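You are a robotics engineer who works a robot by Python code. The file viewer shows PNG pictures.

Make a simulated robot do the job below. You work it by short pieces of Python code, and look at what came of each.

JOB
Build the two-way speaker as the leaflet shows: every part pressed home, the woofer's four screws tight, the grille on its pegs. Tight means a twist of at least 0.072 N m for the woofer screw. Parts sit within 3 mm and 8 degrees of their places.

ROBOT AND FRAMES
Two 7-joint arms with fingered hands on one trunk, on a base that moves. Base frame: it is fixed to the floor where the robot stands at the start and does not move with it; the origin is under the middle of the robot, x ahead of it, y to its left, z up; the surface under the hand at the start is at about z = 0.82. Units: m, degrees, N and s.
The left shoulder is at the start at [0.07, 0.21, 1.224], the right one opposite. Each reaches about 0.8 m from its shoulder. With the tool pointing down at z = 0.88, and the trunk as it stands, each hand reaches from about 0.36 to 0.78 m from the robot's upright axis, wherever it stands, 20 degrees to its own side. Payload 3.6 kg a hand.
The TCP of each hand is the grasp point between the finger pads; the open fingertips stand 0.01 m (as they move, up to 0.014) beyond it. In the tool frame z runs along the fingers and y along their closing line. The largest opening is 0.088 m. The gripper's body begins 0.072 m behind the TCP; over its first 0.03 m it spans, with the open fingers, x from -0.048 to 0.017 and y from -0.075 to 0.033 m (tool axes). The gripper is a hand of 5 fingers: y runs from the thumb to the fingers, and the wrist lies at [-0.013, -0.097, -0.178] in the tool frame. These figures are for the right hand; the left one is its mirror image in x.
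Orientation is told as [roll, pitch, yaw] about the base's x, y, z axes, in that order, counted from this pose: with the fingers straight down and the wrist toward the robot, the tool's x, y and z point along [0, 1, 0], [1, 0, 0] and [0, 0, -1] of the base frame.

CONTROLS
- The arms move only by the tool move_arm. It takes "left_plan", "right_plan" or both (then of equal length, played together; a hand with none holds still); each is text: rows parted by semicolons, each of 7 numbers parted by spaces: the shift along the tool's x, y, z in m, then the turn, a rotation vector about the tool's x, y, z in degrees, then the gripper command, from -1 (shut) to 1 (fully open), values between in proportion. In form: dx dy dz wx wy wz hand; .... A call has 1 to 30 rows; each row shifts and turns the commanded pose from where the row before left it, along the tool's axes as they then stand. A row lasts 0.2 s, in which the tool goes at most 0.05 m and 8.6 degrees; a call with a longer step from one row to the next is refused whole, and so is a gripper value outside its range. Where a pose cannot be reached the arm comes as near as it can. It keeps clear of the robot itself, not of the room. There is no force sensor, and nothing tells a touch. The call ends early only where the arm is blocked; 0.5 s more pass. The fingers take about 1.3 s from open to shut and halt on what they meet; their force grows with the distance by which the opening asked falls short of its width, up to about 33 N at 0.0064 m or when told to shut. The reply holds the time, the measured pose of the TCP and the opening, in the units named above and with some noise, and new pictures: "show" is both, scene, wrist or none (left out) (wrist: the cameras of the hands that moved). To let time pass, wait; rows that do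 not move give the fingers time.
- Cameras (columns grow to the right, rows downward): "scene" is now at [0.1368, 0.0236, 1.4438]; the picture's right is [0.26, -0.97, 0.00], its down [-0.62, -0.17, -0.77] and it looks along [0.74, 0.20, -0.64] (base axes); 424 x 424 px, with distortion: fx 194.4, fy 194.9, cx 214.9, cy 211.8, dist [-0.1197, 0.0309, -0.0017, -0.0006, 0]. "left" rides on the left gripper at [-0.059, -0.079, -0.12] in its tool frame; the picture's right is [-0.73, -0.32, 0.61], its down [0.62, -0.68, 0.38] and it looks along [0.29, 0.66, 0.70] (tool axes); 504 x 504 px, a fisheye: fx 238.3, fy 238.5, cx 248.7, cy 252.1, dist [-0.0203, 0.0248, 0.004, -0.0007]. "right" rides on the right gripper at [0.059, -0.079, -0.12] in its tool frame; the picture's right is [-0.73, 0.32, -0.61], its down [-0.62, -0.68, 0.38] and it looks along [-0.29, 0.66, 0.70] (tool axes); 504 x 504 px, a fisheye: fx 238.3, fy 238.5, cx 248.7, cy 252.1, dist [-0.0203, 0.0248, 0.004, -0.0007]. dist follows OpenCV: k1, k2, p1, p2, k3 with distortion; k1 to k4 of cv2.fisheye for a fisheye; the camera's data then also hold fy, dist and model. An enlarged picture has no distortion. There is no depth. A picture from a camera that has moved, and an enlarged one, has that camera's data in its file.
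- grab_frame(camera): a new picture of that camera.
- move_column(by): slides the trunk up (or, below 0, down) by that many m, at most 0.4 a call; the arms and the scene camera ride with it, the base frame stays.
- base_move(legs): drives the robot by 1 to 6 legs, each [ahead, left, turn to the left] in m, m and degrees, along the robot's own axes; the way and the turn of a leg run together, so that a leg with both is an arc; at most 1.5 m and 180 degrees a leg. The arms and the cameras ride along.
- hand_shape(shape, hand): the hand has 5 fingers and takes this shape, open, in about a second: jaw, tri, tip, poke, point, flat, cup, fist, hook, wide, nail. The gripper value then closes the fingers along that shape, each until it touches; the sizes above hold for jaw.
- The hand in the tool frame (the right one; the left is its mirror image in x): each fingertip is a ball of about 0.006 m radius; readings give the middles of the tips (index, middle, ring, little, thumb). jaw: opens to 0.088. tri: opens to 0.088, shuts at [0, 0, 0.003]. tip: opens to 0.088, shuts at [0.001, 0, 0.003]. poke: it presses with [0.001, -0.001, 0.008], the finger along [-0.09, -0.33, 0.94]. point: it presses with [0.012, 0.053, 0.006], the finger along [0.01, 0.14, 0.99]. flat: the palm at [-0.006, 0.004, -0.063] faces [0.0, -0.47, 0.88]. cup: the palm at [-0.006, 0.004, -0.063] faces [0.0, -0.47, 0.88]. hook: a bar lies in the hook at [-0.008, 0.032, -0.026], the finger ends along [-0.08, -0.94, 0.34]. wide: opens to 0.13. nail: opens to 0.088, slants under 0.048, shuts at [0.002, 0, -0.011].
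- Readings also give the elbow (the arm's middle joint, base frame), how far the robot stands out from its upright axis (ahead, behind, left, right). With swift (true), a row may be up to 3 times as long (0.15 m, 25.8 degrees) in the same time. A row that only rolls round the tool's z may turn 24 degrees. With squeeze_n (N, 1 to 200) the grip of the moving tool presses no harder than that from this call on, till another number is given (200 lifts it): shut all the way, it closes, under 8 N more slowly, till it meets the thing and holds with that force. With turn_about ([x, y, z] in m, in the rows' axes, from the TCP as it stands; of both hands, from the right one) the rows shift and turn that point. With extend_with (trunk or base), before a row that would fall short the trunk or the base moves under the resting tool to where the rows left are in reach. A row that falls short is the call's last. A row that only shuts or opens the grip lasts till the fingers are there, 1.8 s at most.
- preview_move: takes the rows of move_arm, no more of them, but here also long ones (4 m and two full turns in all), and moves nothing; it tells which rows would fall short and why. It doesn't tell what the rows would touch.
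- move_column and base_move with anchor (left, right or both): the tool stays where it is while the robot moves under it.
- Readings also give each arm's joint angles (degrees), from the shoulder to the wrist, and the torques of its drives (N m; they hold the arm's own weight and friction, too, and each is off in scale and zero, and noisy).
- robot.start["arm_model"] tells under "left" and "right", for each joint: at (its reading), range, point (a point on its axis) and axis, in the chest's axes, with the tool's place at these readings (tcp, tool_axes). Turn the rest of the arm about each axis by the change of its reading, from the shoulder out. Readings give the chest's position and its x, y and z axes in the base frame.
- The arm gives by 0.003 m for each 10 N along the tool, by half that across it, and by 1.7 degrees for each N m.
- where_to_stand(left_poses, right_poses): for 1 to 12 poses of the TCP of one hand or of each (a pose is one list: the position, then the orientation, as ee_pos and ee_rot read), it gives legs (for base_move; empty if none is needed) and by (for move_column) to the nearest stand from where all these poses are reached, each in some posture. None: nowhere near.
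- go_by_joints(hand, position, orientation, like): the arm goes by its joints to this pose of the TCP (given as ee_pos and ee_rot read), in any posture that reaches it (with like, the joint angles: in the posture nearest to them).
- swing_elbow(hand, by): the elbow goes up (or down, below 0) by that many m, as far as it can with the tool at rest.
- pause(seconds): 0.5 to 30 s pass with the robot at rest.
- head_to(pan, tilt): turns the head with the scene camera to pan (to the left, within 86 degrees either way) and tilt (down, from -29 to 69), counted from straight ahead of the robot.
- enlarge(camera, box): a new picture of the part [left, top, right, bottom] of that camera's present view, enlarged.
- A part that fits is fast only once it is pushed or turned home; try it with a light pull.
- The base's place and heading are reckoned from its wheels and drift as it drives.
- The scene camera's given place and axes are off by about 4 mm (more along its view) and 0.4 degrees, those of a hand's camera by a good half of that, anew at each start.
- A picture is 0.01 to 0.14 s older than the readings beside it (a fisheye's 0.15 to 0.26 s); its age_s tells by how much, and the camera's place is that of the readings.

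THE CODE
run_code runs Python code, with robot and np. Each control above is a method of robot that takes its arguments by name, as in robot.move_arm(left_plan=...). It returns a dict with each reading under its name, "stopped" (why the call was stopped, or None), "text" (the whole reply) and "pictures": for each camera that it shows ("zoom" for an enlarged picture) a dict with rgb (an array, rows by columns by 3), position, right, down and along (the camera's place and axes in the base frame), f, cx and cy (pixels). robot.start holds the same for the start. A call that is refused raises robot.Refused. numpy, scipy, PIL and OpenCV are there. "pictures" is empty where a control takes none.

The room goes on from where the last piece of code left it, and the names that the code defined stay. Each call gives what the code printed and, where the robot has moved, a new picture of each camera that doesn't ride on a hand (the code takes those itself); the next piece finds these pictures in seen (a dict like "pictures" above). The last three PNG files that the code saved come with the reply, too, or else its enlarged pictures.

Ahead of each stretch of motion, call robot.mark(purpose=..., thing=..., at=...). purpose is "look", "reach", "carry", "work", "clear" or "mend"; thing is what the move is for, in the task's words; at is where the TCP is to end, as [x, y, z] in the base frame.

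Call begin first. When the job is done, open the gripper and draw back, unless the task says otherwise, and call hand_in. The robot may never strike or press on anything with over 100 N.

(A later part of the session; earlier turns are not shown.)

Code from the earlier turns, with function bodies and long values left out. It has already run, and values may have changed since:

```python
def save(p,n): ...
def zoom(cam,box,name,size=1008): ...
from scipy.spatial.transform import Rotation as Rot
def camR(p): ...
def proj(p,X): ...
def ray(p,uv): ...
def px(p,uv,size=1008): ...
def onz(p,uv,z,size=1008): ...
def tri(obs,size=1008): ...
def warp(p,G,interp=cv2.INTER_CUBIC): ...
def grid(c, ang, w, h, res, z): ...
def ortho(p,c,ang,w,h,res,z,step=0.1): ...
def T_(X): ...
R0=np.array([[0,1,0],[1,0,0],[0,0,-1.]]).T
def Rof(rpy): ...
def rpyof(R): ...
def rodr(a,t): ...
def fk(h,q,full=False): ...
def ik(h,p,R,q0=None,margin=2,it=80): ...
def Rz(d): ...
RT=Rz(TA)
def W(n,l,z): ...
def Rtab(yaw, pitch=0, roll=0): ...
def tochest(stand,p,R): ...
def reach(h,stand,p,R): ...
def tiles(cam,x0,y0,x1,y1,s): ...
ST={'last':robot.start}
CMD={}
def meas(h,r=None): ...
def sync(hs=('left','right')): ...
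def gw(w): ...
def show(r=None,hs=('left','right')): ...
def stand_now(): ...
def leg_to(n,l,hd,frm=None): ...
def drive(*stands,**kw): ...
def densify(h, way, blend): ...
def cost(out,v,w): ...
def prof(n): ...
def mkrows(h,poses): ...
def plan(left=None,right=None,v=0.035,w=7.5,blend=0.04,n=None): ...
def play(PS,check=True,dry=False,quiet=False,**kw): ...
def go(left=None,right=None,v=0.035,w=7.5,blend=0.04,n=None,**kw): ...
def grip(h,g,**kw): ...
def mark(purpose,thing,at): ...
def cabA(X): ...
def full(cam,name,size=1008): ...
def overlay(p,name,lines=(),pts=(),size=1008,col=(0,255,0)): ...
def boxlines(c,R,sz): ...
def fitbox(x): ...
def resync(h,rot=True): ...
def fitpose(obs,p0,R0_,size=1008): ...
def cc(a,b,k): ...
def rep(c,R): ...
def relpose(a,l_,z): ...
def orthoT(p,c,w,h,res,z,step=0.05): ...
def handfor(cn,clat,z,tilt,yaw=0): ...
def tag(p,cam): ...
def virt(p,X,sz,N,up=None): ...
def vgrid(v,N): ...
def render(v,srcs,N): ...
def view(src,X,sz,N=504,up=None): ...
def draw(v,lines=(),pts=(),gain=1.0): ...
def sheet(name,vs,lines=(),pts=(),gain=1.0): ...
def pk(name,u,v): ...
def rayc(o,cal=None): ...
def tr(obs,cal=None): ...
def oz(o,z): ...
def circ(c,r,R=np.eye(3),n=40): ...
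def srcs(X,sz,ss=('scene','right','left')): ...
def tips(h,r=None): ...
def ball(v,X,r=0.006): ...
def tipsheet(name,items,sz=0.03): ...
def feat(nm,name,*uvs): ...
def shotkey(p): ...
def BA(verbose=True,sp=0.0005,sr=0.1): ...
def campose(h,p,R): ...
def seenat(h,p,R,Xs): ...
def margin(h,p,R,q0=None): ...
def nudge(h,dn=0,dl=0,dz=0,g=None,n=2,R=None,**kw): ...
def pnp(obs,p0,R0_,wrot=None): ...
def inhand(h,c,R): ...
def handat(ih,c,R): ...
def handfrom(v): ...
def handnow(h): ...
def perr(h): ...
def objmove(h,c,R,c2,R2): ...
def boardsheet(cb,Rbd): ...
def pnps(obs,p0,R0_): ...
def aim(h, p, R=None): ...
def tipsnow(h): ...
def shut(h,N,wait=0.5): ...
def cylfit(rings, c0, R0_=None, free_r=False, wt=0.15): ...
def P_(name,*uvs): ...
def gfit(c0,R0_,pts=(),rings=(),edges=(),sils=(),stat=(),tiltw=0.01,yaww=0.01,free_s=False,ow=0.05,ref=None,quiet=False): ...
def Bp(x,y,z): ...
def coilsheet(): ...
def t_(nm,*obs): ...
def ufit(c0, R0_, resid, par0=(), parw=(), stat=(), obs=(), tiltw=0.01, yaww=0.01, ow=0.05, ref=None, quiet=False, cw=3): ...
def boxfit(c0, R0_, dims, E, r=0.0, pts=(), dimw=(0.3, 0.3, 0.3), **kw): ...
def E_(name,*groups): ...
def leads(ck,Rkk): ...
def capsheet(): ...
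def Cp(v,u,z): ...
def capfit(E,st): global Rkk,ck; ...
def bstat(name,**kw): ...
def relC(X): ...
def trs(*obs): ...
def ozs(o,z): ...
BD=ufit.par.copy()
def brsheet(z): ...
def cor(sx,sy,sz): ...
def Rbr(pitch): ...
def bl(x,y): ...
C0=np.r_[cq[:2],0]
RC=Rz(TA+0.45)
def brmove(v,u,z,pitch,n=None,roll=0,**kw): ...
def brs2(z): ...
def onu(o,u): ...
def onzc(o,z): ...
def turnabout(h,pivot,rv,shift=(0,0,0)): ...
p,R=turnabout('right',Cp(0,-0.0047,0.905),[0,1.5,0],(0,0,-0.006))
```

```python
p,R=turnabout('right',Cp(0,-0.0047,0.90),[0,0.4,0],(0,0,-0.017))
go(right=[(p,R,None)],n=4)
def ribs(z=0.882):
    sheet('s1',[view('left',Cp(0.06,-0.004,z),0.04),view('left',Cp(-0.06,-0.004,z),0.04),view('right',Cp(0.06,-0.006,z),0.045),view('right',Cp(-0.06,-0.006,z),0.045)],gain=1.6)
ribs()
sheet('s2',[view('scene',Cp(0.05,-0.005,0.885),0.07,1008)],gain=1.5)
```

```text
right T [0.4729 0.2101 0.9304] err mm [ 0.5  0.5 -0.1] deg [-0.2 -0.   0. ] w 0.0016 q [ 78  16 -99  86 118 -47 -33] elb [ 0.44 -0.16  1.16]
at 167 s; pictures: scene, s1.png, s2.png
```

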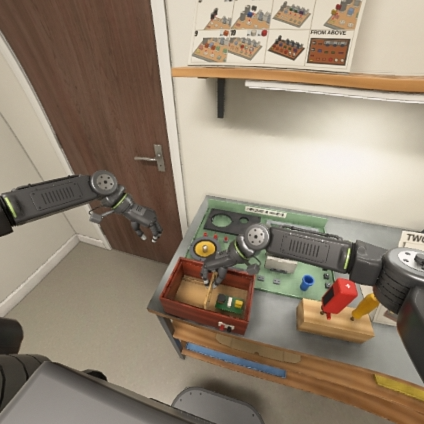

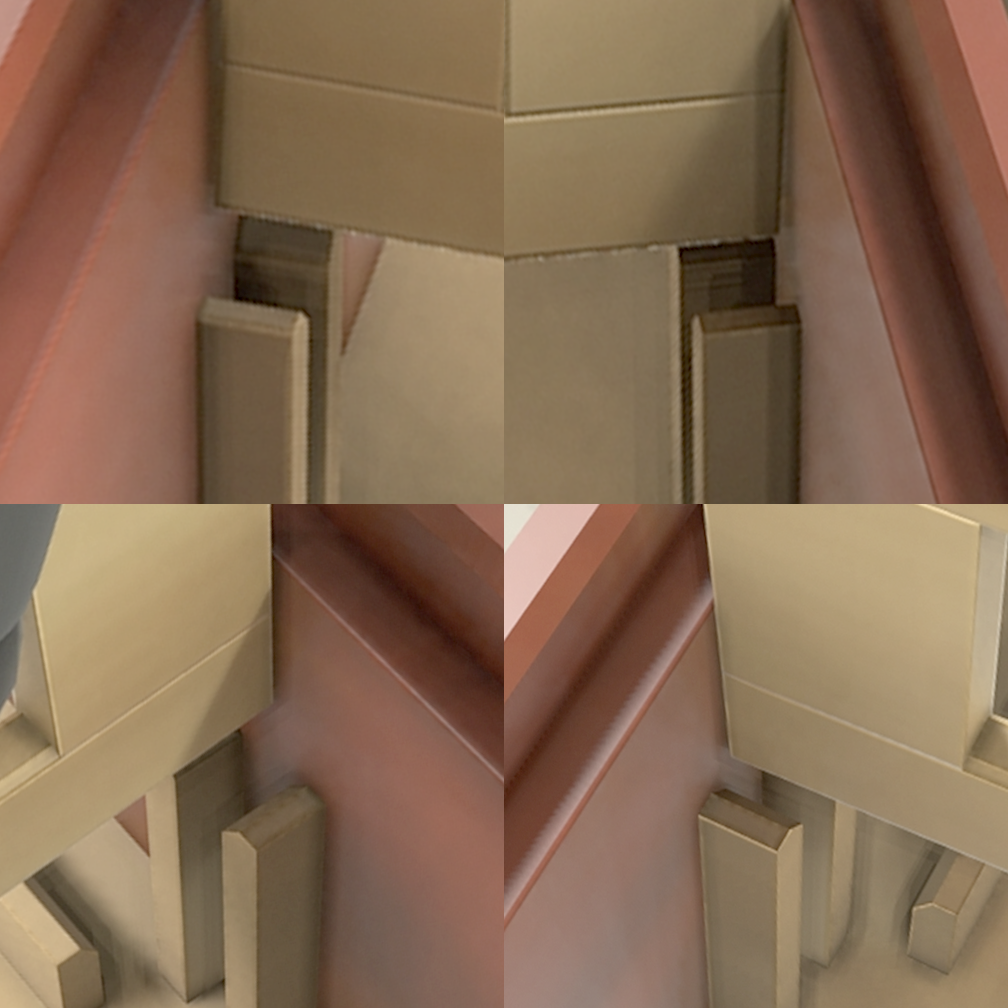

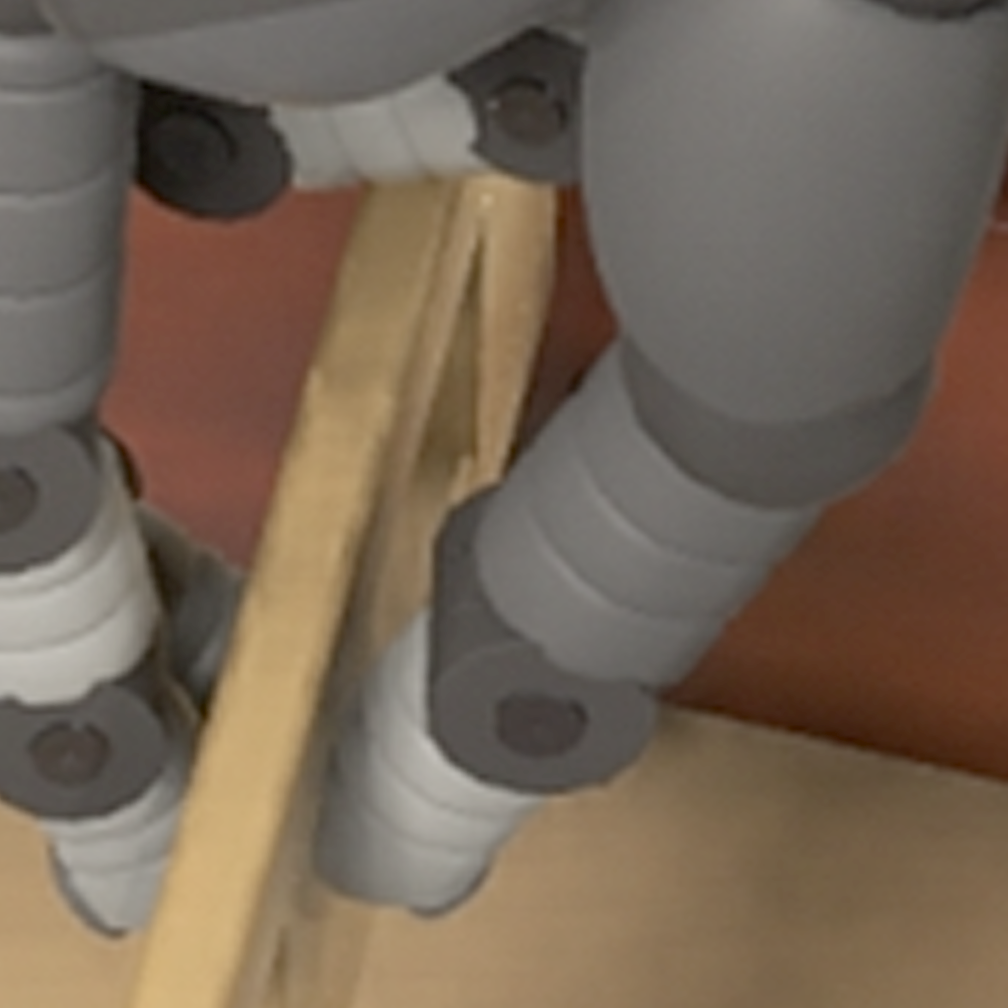

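```python
def onv(o,v):
    c,d=rayc(o); c=RC.T@(c-C0); d=RC.T@d; return (c+d*(v-c[0])/d[0])*1000
def cray(o):
    c,d=rayc(o); return RC.T@(c-C0)*1000,RC.T@d
a=5.3
for nm,(cl,pl),(cr,pr) in (('far',((218,207),(208,297)),((273,702),(308,785))),('near',((779,233),(797,305)),((733,756),(720,789)))):
    L=onzc(pk('s1',*pl),0.88); Rr=onzc(pk('s1',*pr),0.88)
    c1,d1=cray(pk('s1',*cl)); c2,d2=cray(pk('s1',*cr))
    c1=c1-L+[0,a,0]; c2=c2-Rr+[0,-a,0]   # relative to slot centre, rib top
    # u=c+d*t ; left face u=du+2.8 ; right face du-2.8
    s1=d1[1]/d1[2]; s2=d2[1]/d2[2]
    A=np.array([[1,-s1],[1,-s2]]); b=np.array([c1[1]-s1*c1[2]-2.8,c2[1]-s2*c2[2]+2.8]); du,dz=np.linalg.solve(A,b)
    print(nm,L.round(1),Rr.round(1),'du %.2f dz %.2f'%(du,dz),s1,s2)
```

```text
far [ 62.2   0.5 880. ] [ 62.4 -11.2 880. ] du 1.81 dz 8.75 1.192374068726614 -0.530000271217758
near [-62.7   1.2 880. ] [-61.9 -10.3 880. ] du -1.21 dz 4.46 1.1806115946586093 -0.5050519635262979
at 167 s; pictures: none, as the robot has not moved
```

```python
sheet('s2',[view('left',Cp(0,0,0.895),0.17,1008)],gain=1.3); sheet('s3',[view('right',Cp(0,0,0.895),0.19,1008)],gain=1.3); sheet('s4',[view('scene',Cp(0,-0.01,0.90),0.15,1008)],gain=1.3)
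```

```text
at 167 s; pictures: s2.png, s3.png, s4.png
```

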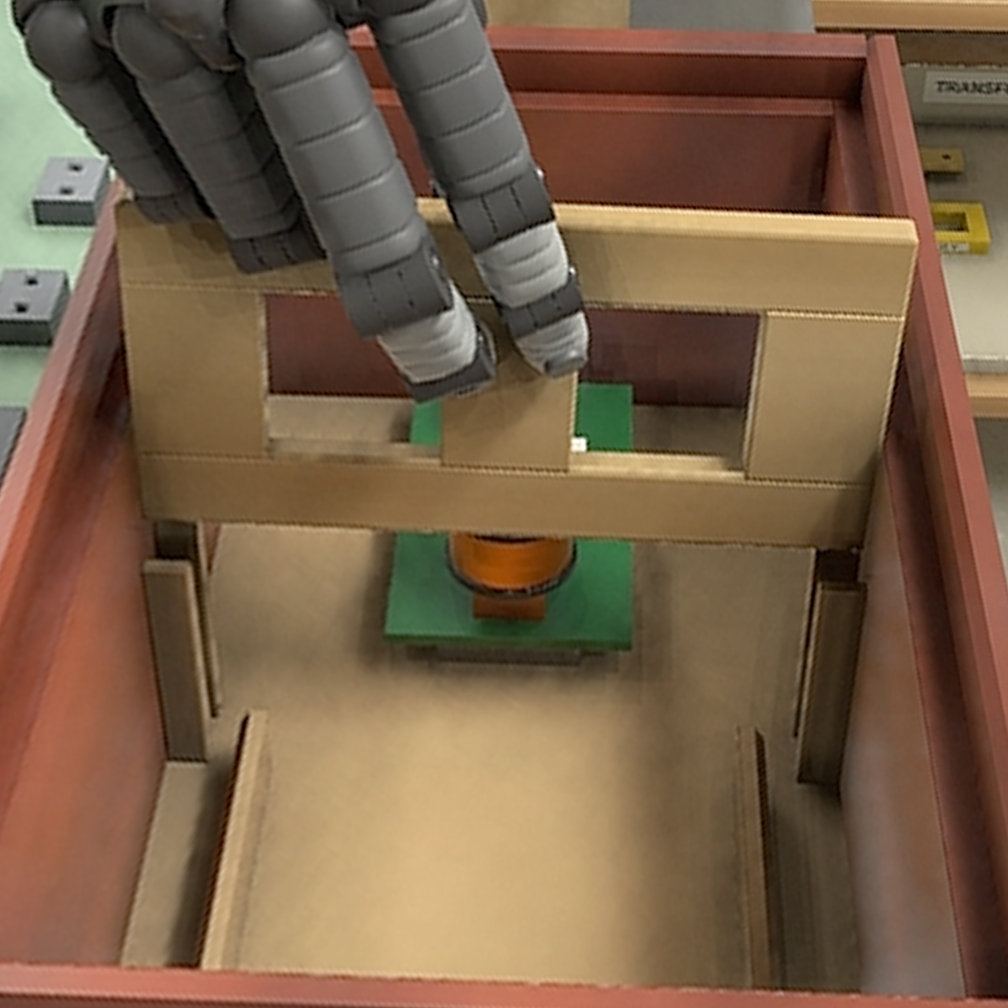

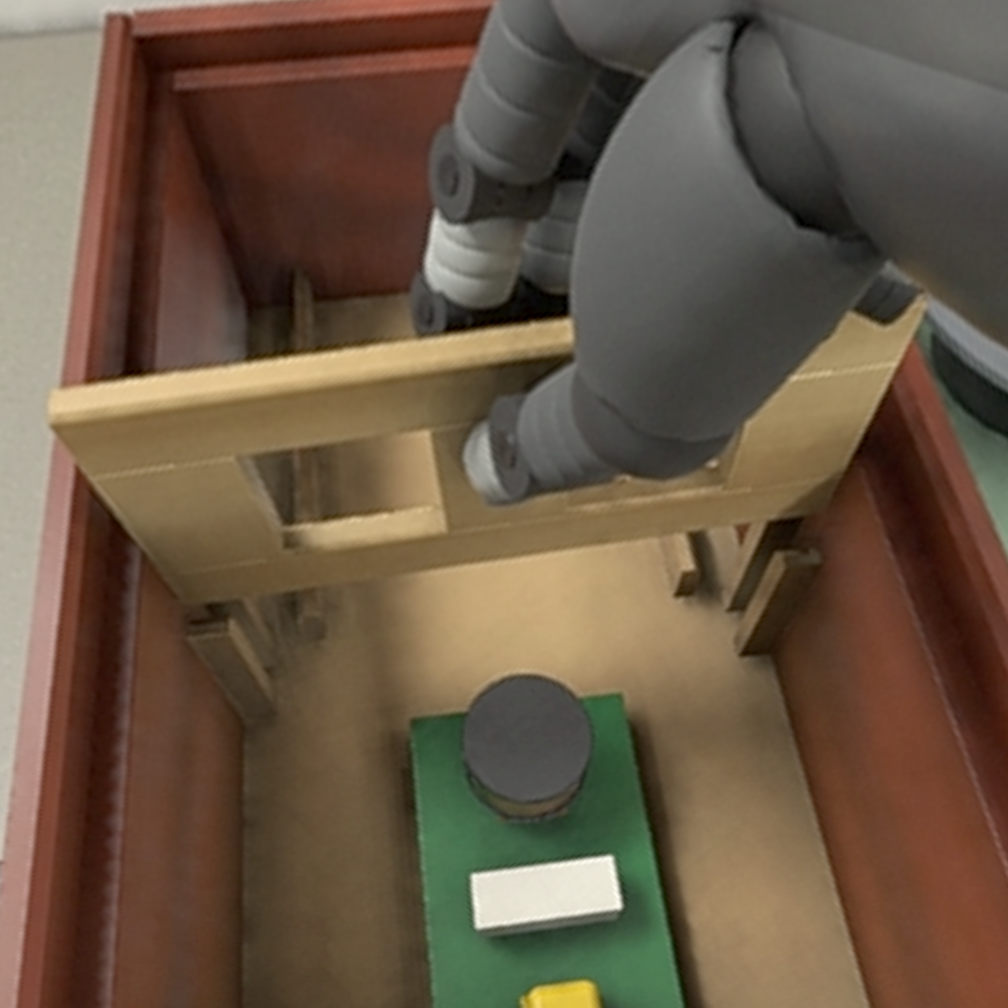

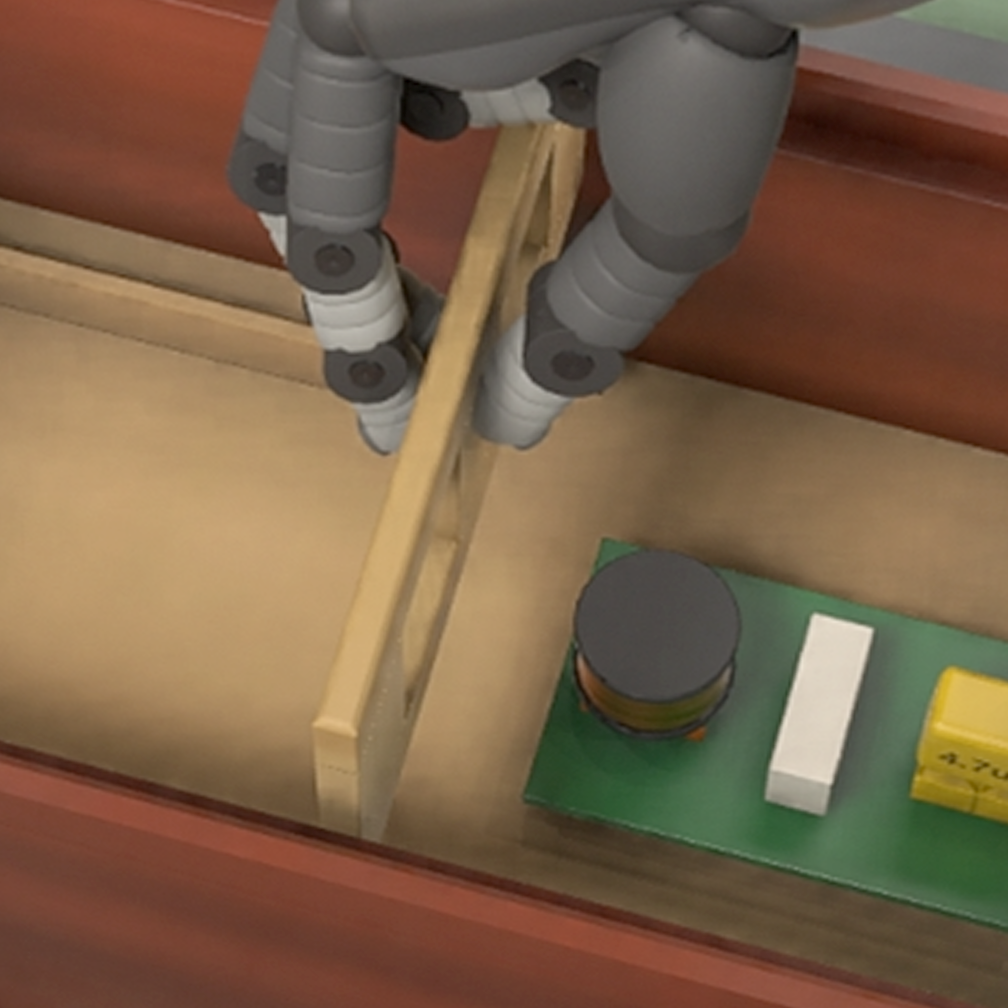

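```python
E=E_('s2',((1,1,0),[(147,517)]),((-1,1,0),[(863,549)]),((-1,1,1),[(918,238)]),((1,1,1),[(116,210)]))+E_('s4',((-1,1,1),[(314,724)]),((-1,-1,1),[(358,735)]),((None,1,1),[(420,385),(492,160)]),((-1,1,None),[(318,820)]),((-1,-1,None),[(360,830)]))+E_('s3',((-1,-1,1),[(50,422)]),((-1,-1,0),[(186,603)]),((1,-1,0),[(822,511)]),((1,-1,1),[(926,298)]))
st=bstat('s2',fl=(385,633),nl=(632,642),nr=(632,386))+bstat('s4',fl=(603,538),nl=(524,797))+bstat('s3',nl=(411,719),fl=(622,693))+[(pk('s3',107,2),Cp(-.07475,.1255,.919)),(pk('s2',896,36),Cp(-.07475,-.1255,.919))]
cb,Rb=boxfit(Cp(0,0,0.885),RC,BD,E,stat=st,dimw=(0.1,.3,.3))
print(relC(cb)); print(ufit.res.round(1))
for s in (1,-1): print(relC(cb+Rb@[s*ufit.par[0]/2,0,0]))
def onzo(o,z):
    c,d=rayc(o); c=RC.T@(c+ufit.off[o[0]['cam']]-C0); d=RC.T@d; return ((c+d*(z-c[2])/d[2])*1000).round(1)
print('left rib foot (left face) far/near',onzo(pk('s2',206,761),.8305),onzo(pk('s2',800,782),.8305))
print('right rib foot (right face) far/near',onzo(pk('s3',738,656),.8305),onzo(pk('s3',272,718),.8305))
print('ridges',[onzo(pk('s1',*q),.88) for q in ((208,297),(302,311),(797,305),(700,312),(308,785),(247,837),(720,789),(793,825))])
```

```text
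centre [0.4726 0.2122 0.8855] rpy [ 1.11 -1.75  1.38] par [123.27   5.8   61.4 ] rms 0.29 max 1.14 {'left': [-0.1, 0.2, -0.7], 'scene': [1.0, 0.7, -2.0], 'right': [-0.5, 0.1, -1.2]}
[ -0.6  -4.5 885.5]
[-0.1  0.2 -0.3 -0.1 -0.1  0.1 -0.1  0.2 -0.3 -0.3 -0.3  0.2  0.  -0.1 -0.  -0.1  0.1 -0.   0.   0.3 -0.5 -0.2 -0.2  0.2  0.3  0.1  0.1  0.  -0.   0.1  0.1
  0.6 -0.3 -0.  -0.   0.3 -0.3 -0.4  0.  -0.1 -0.  -0.2  0.2  0.1  0.1  0.1 -0.3  0.1 -0.1 -0.4  0.   0.1  0.3  0.4  0.2 -0.4 -0.6 -0.6  1.1 -0.2  0.6]
[ 61.   -3.5 887.4]
[-62.2  -5.5 883.7]
left rib foot (left face) far/near [ 55.5   1.6 830.5] [-55.7   2.2 830.5]
right rib foot (right face) far/near [ 54.4 -12.8 830.5] [-56.7 -13.8 830.5]
ridges [array([ 61.8,   1.6, 880. ]), array([ 54.3,   1.4, 880. ]), array([-62.7,   2.3, 880. ]), array([-55.1,   1.8, 880. ]), array([ 61.4, -11.8, 880. ]), array([ 53.8, -12.6, 880. ]), array([-62.1, -10.8, 880. ]), array([-54.7, -11. , 880. ])]
at 167 s; pictures: none, as the robot has not moved
```

```python
p1,R1=turnabout('right',cb,[-1.0,1.7,-1.3],(0.0002,-0.0004,-0.003))
p2=p1+[0,0,-0.012]
mark('work','brace',p2)
go(right=[(p1,R1,None),(p2,R1,None)],n=5,blend=0.002)
ribs(0.878)
sheet('s2',[view('left',Cp(0,0,0.89),0.17,1008)],gain=1.3)
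```

```text
right T [0.4742 0.2085 0.9144] err mm [ 0.4 -1.5 -1.1] deg [-0.3 -0.1 -0.1] w 0.0016 q [ 76  15 -99  84 118 -48 -33] elb [ 0.43 -0.15  1.15]
at 168 s; pictures: scene, s1.png, s2.png
```

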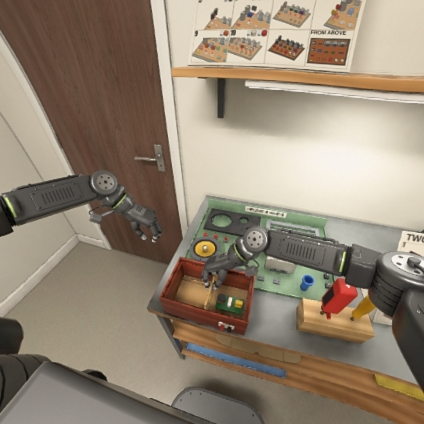

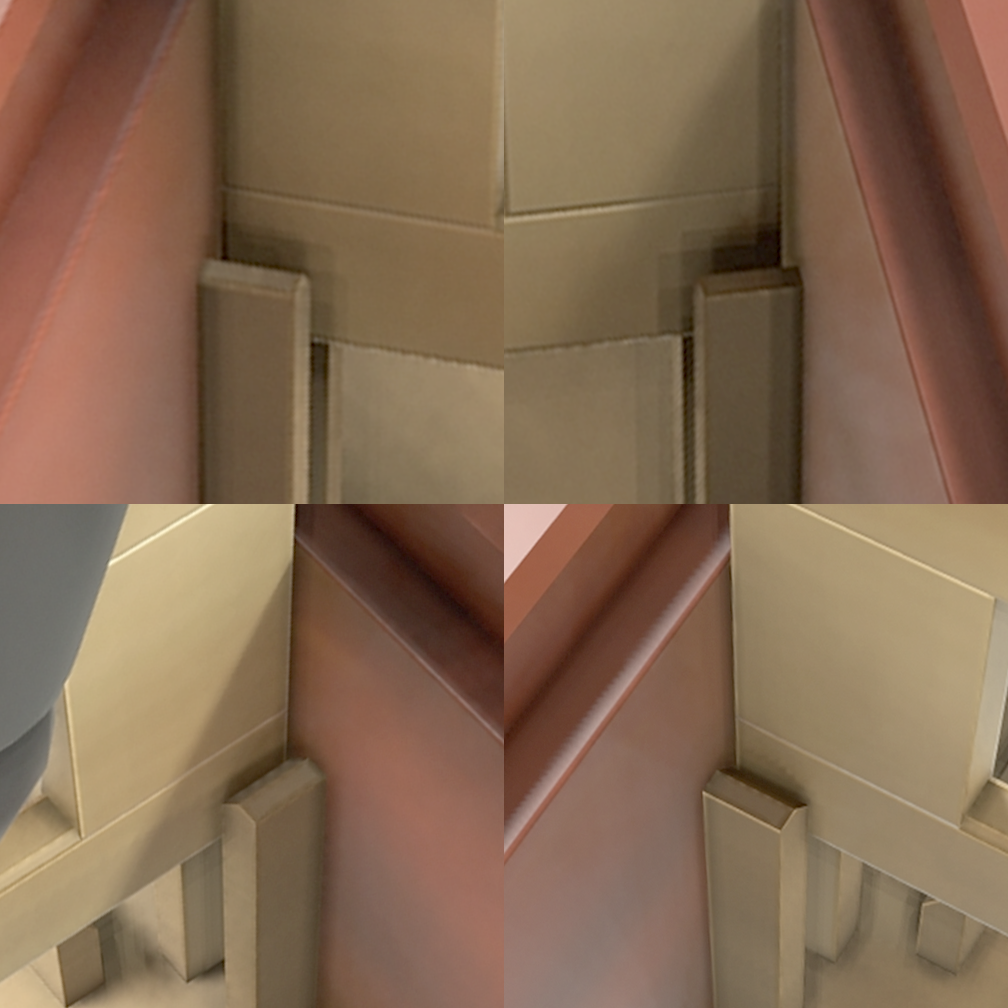

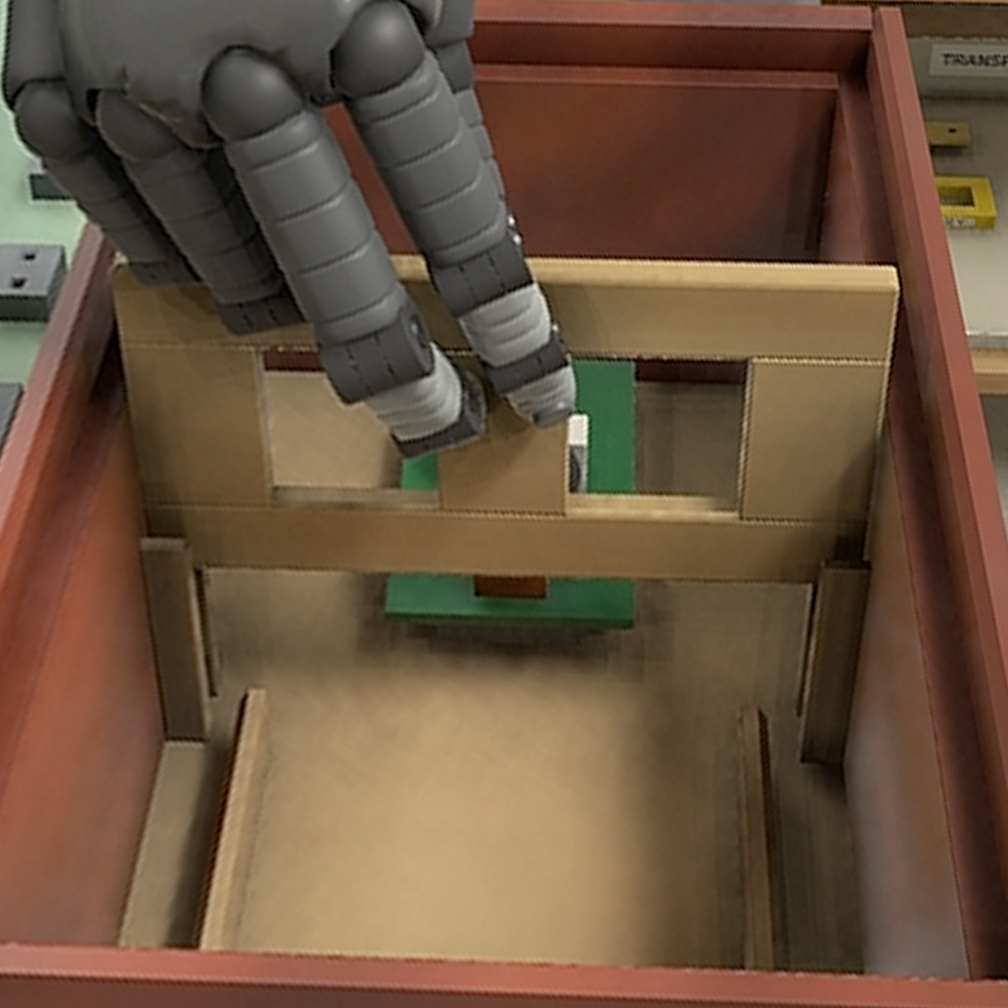

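```python
p0,R0_c=CMD['right']
piv=p0+R0_c@np.array([0,0,0.003])
print(Rot.from_matrix(RT.T@R0_c@R0.T).as_euler('xyz',degrees=True).round(1))
way=[]
for k in (1,2,3,4):
    way.append(turnabout('right',piv,[0,-17*k/4,0],(0,0,-0.016*k/4))+(None,))
go(right=way,n=8,squeeze_n=5,blend=0.001)
sheet('s2',[view('left',Cp(0,0,0.88),0.17,1008)],gain=1.3)
```

```text
[20.5 -3.5 91.2]
right T [0.4731 0.2109 0.8992] err mm [ 0.   1.  -0.5] deg [-0.1 -0.  -0.1] w 0.0016 q [  84   16 -111   96   98  -30  -19] elb [ 0.44 -0.16  1.18]
at 170 s; pictures: scene, s2.png
```

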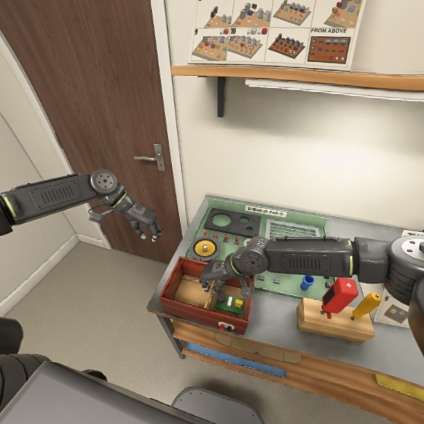

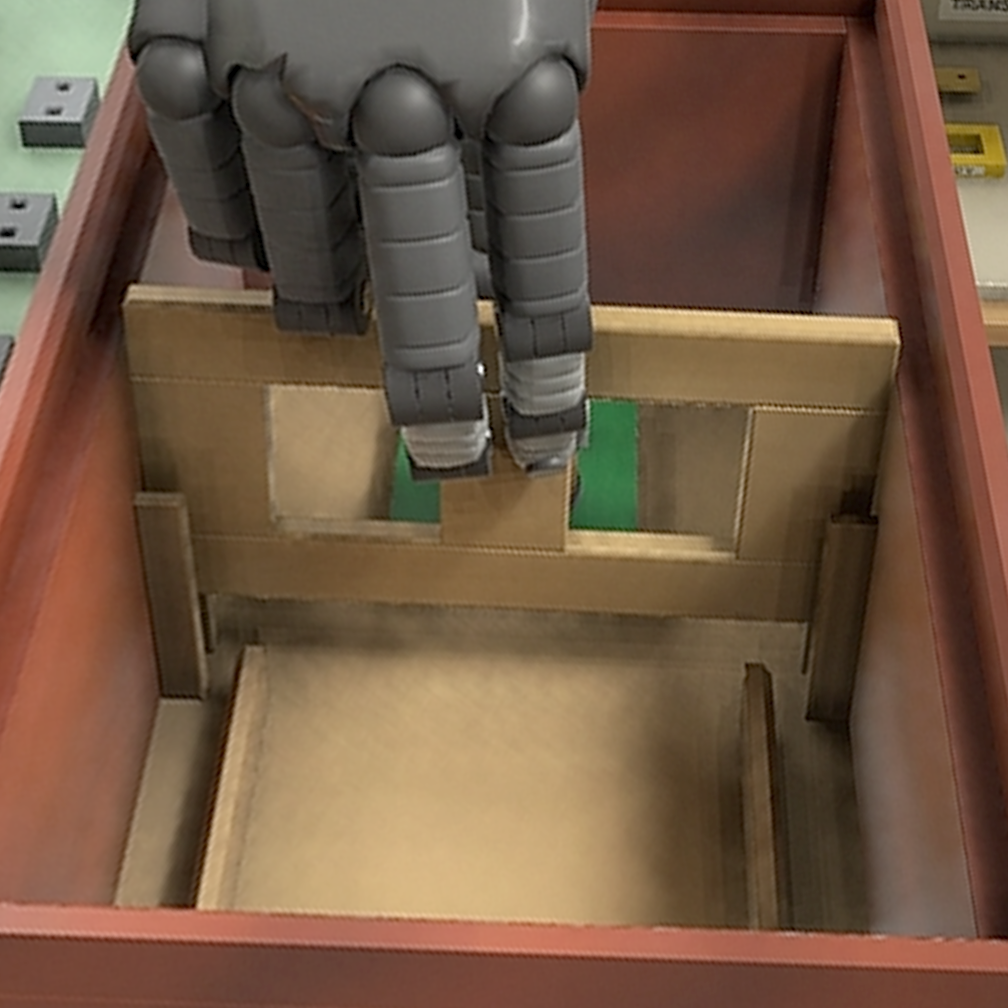

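```python
print([onu(pk('s2',*q),-0.002).round(1) for q in ((125,302),(900,340),(215,595),(808,621))])
print(onzc(pk('s2',206,698),.8305),onzc(pk('s2',809,718),.8305))
p,R=turnabout('right',cb*[1,1,0]+[0,0,0.85],[0,0.7,0],(0,0,-0.016))
go(right=[(p,R,None)],n=5,squeeze_n=16)
sheet('s2',[view('left',Cp(0,0,0.87),0.17,1008)],gain=1.3)
```

```text
[array([ 60.,  -2., 918.]), array([-62.9,  -2. , 914.5]), array([ 51.2,  -2. , 854.3]), array([-54.1,  -2. , 852.3])]
[ 54.5309   0.6016 830.5   ] [-56.0624   0.8506 830.5   ]
right T [0.4743 0.2101 0.884 ] err mm [0.7 0.2 0.3] deg [-0.3 -0.  -0.1] w 0.0006 q [  82   15 -111   94   98  -30  -21] elb [ 0.44 -0.16  1.17]
at 172 s; pictures: scene, s2.png
```

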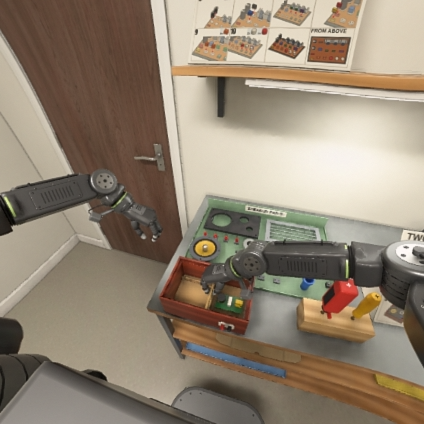

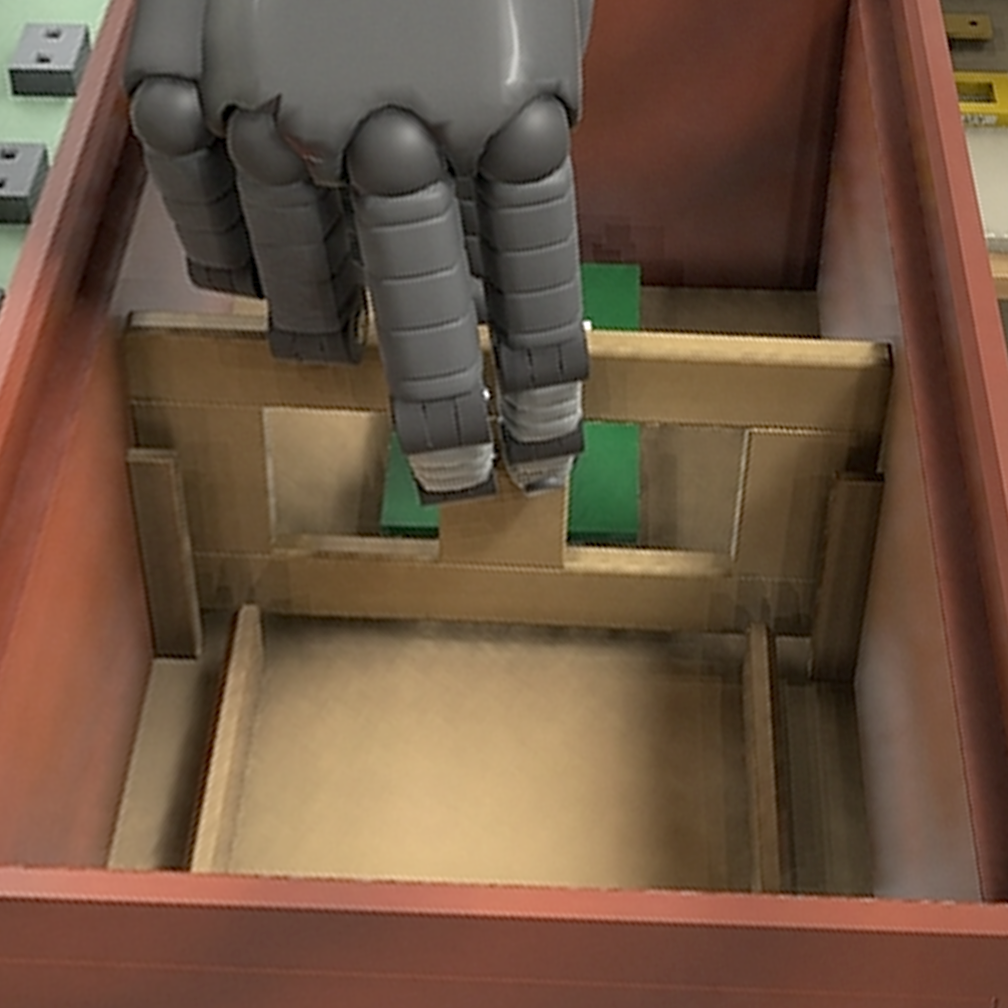

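```python
print([onu(pk('s2',*q),-0.002).round(1) for q in ((129,328),(892,362),(205,612),(810,638))])
nudge('right',dz=-0.010,n=4)
print(ST['last']['right_fingertips'])
sheet('s2',[view('left',Cp(0,0,0.865),0.17,1008)],gain=1.4)
```

```text
[array([ 59.9,  -2. , 903.3]), array([-62.1,  -2. , 900.6]), array([ 53.4,  -2. , 839.3]), array([-54.9,  -2. , 837.5])]
right T [0.474  0.2115 0.8772] err mm [0.4 1.6 3.5] deg [-0.2 -0.3 -0.1] w 0.0007 q [  82   15 -111   93   99  -29  -22] elb [ 0.44 -0.16  1.16]
[[0.0064, 0.0066, 0.0046], [-0.0061, 0.0071, 0.0029], [-0.0213, -0.0035, -0.0541], [-0.0312, -0.0051, -0.0589], [0.0031, -0.0056, 0.0027]]
at 173 s; pictures: scene, s2.png
```

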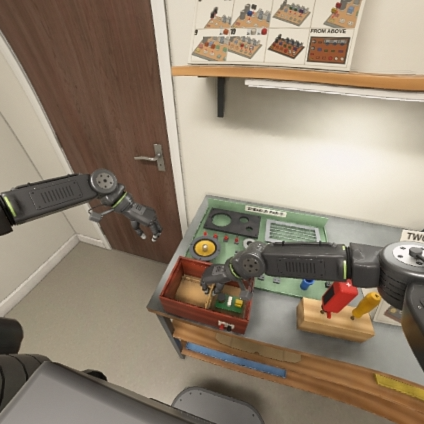

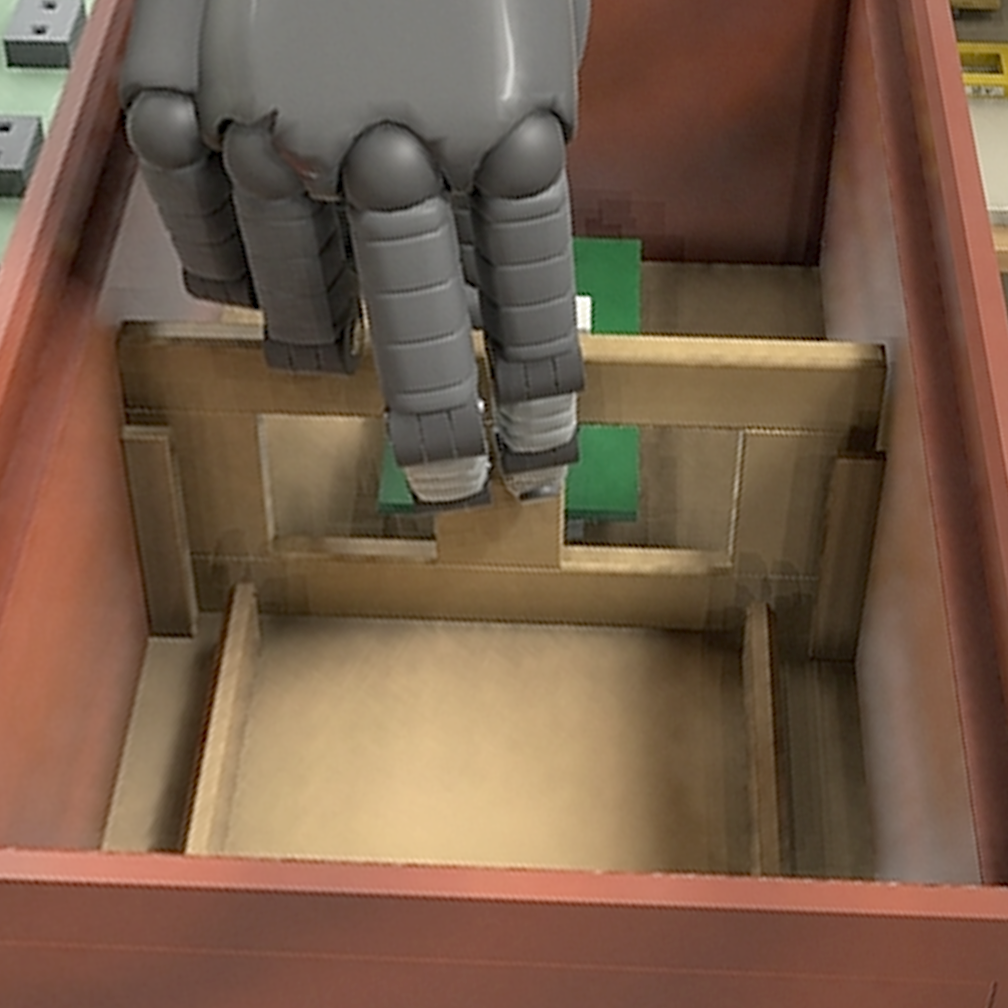

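```python
print([onu(pk('s2',*q),-0.002).round(1) for q in ((119,337),(886,363),(200,612),(808,634))])
print([onu(pk('s2',*q),0.0025).round(1) for q in ((192,636),(810,657))])
def rb(nm): sheet(nm,[view('left',Cp(0.05,-0.002,0.84),0.04),view('left',Cp(-0.05,-0.002,0.84),0.04),view('left',Cp(0.055,-0.002,0.887),0.04),view('left',Cp(-0.055,-0.002,0.887),0.04)],gain=1.8)
rb('s1')
nudge('right',dz=-0.003,n=2)
rb('s3')
```

```text
[array([ 61.7,  -2. , 896.5]), array([-61.1,  -2. , 895.7]), array([ 54.4,  -2. , 833.8]), array([-54.4,  -2. , 833.3])]
[array([ 55.3,   2.5, 832.2]), array([-54.7,   2.5, 832.1])]
right T [0.4744 0.2109 0.8761] err mm [0.8 1.  5.4] deg [-0.2 -0.3 -0.1] w 0.001 q [  82   15 -111   93   99  -29  -22] elb [ 0.44 -0.16  1.16]
at 173 s; pictures: scene, s1.png, s3.png
```

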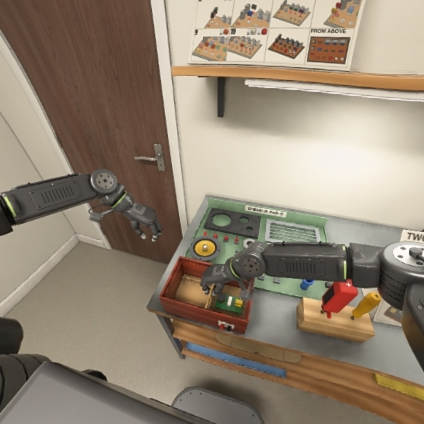

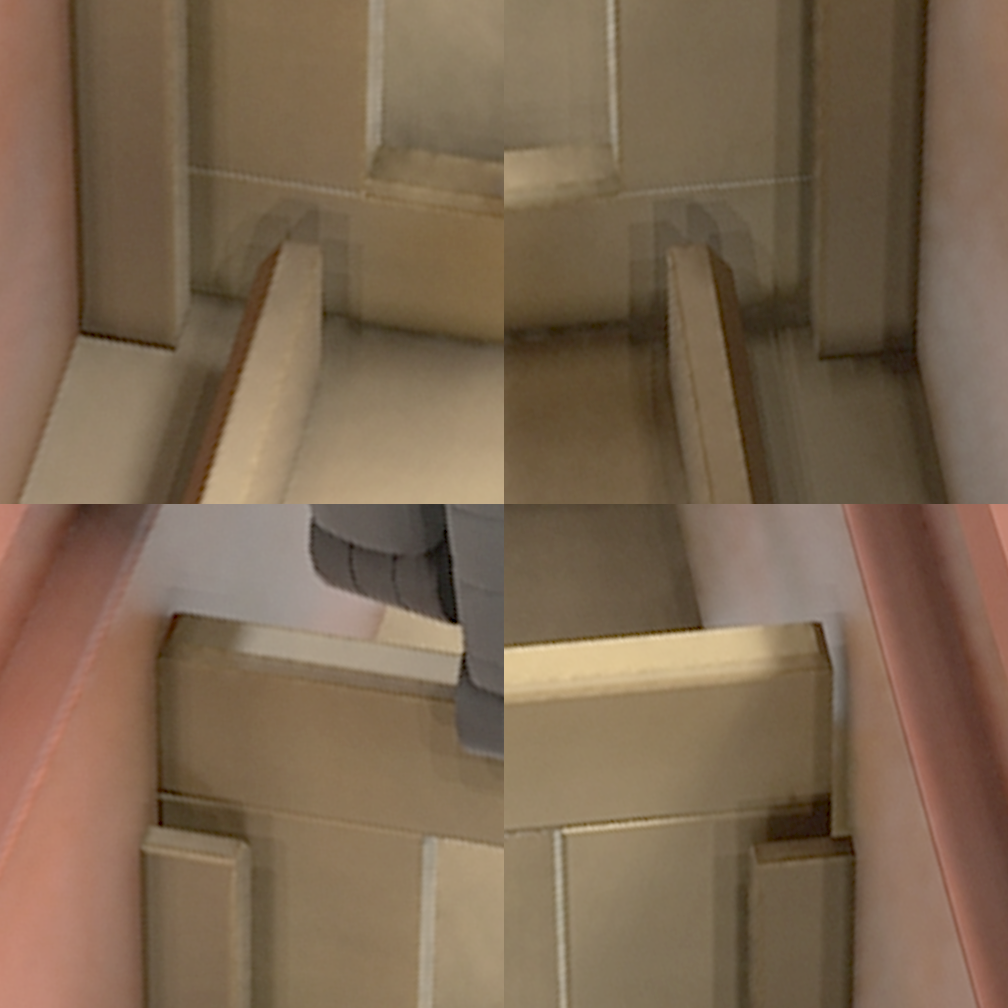

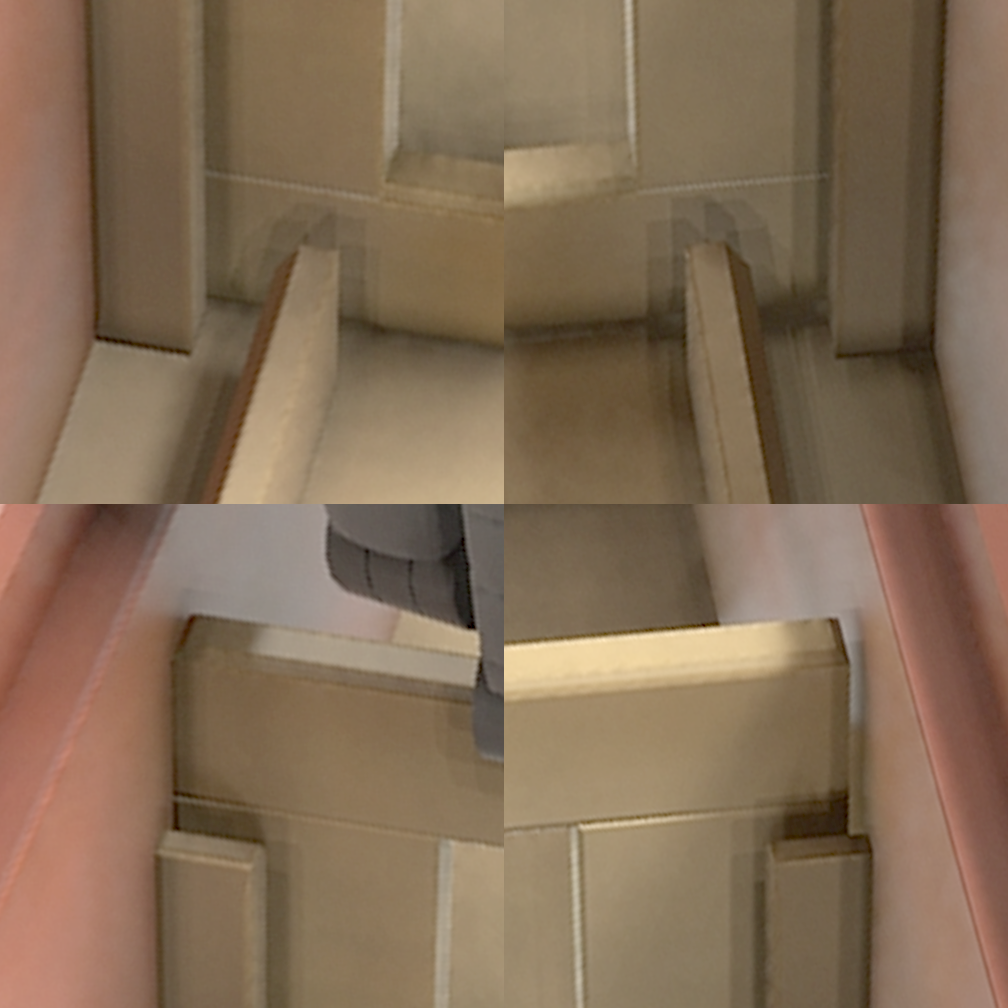

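```python
nudge('right',dz=-0.0025,n=1)
rb('s1')
e=(ST['last']['right_ee_pos'][2]-CMD['right'][0][2]); print(e)
nudge('right',dz=e+0.003,n=3)
rb('s3')
```

```text
right T [0.4736 0.2099 0.8736] err mm [-0.  -0.   5.4] deg [-0.2 -0.3 -0.1] w 0.001 q [  81   15 -111   93   99  -29  -22] elb [ 0.43 -0.16  1.16]
0.005445063726350452
right T [0.4747 0.2109 0.8748] err mm [ 1.1  1.  -1.8] deg [-0.3 -0.1 -0. ] w 0.001 q [  81   15 -111   93   99  -29  -22] elb [ 0.44 -0.16  1.16]
at 175 s; pictures: scene, s1.png, s3.png
```

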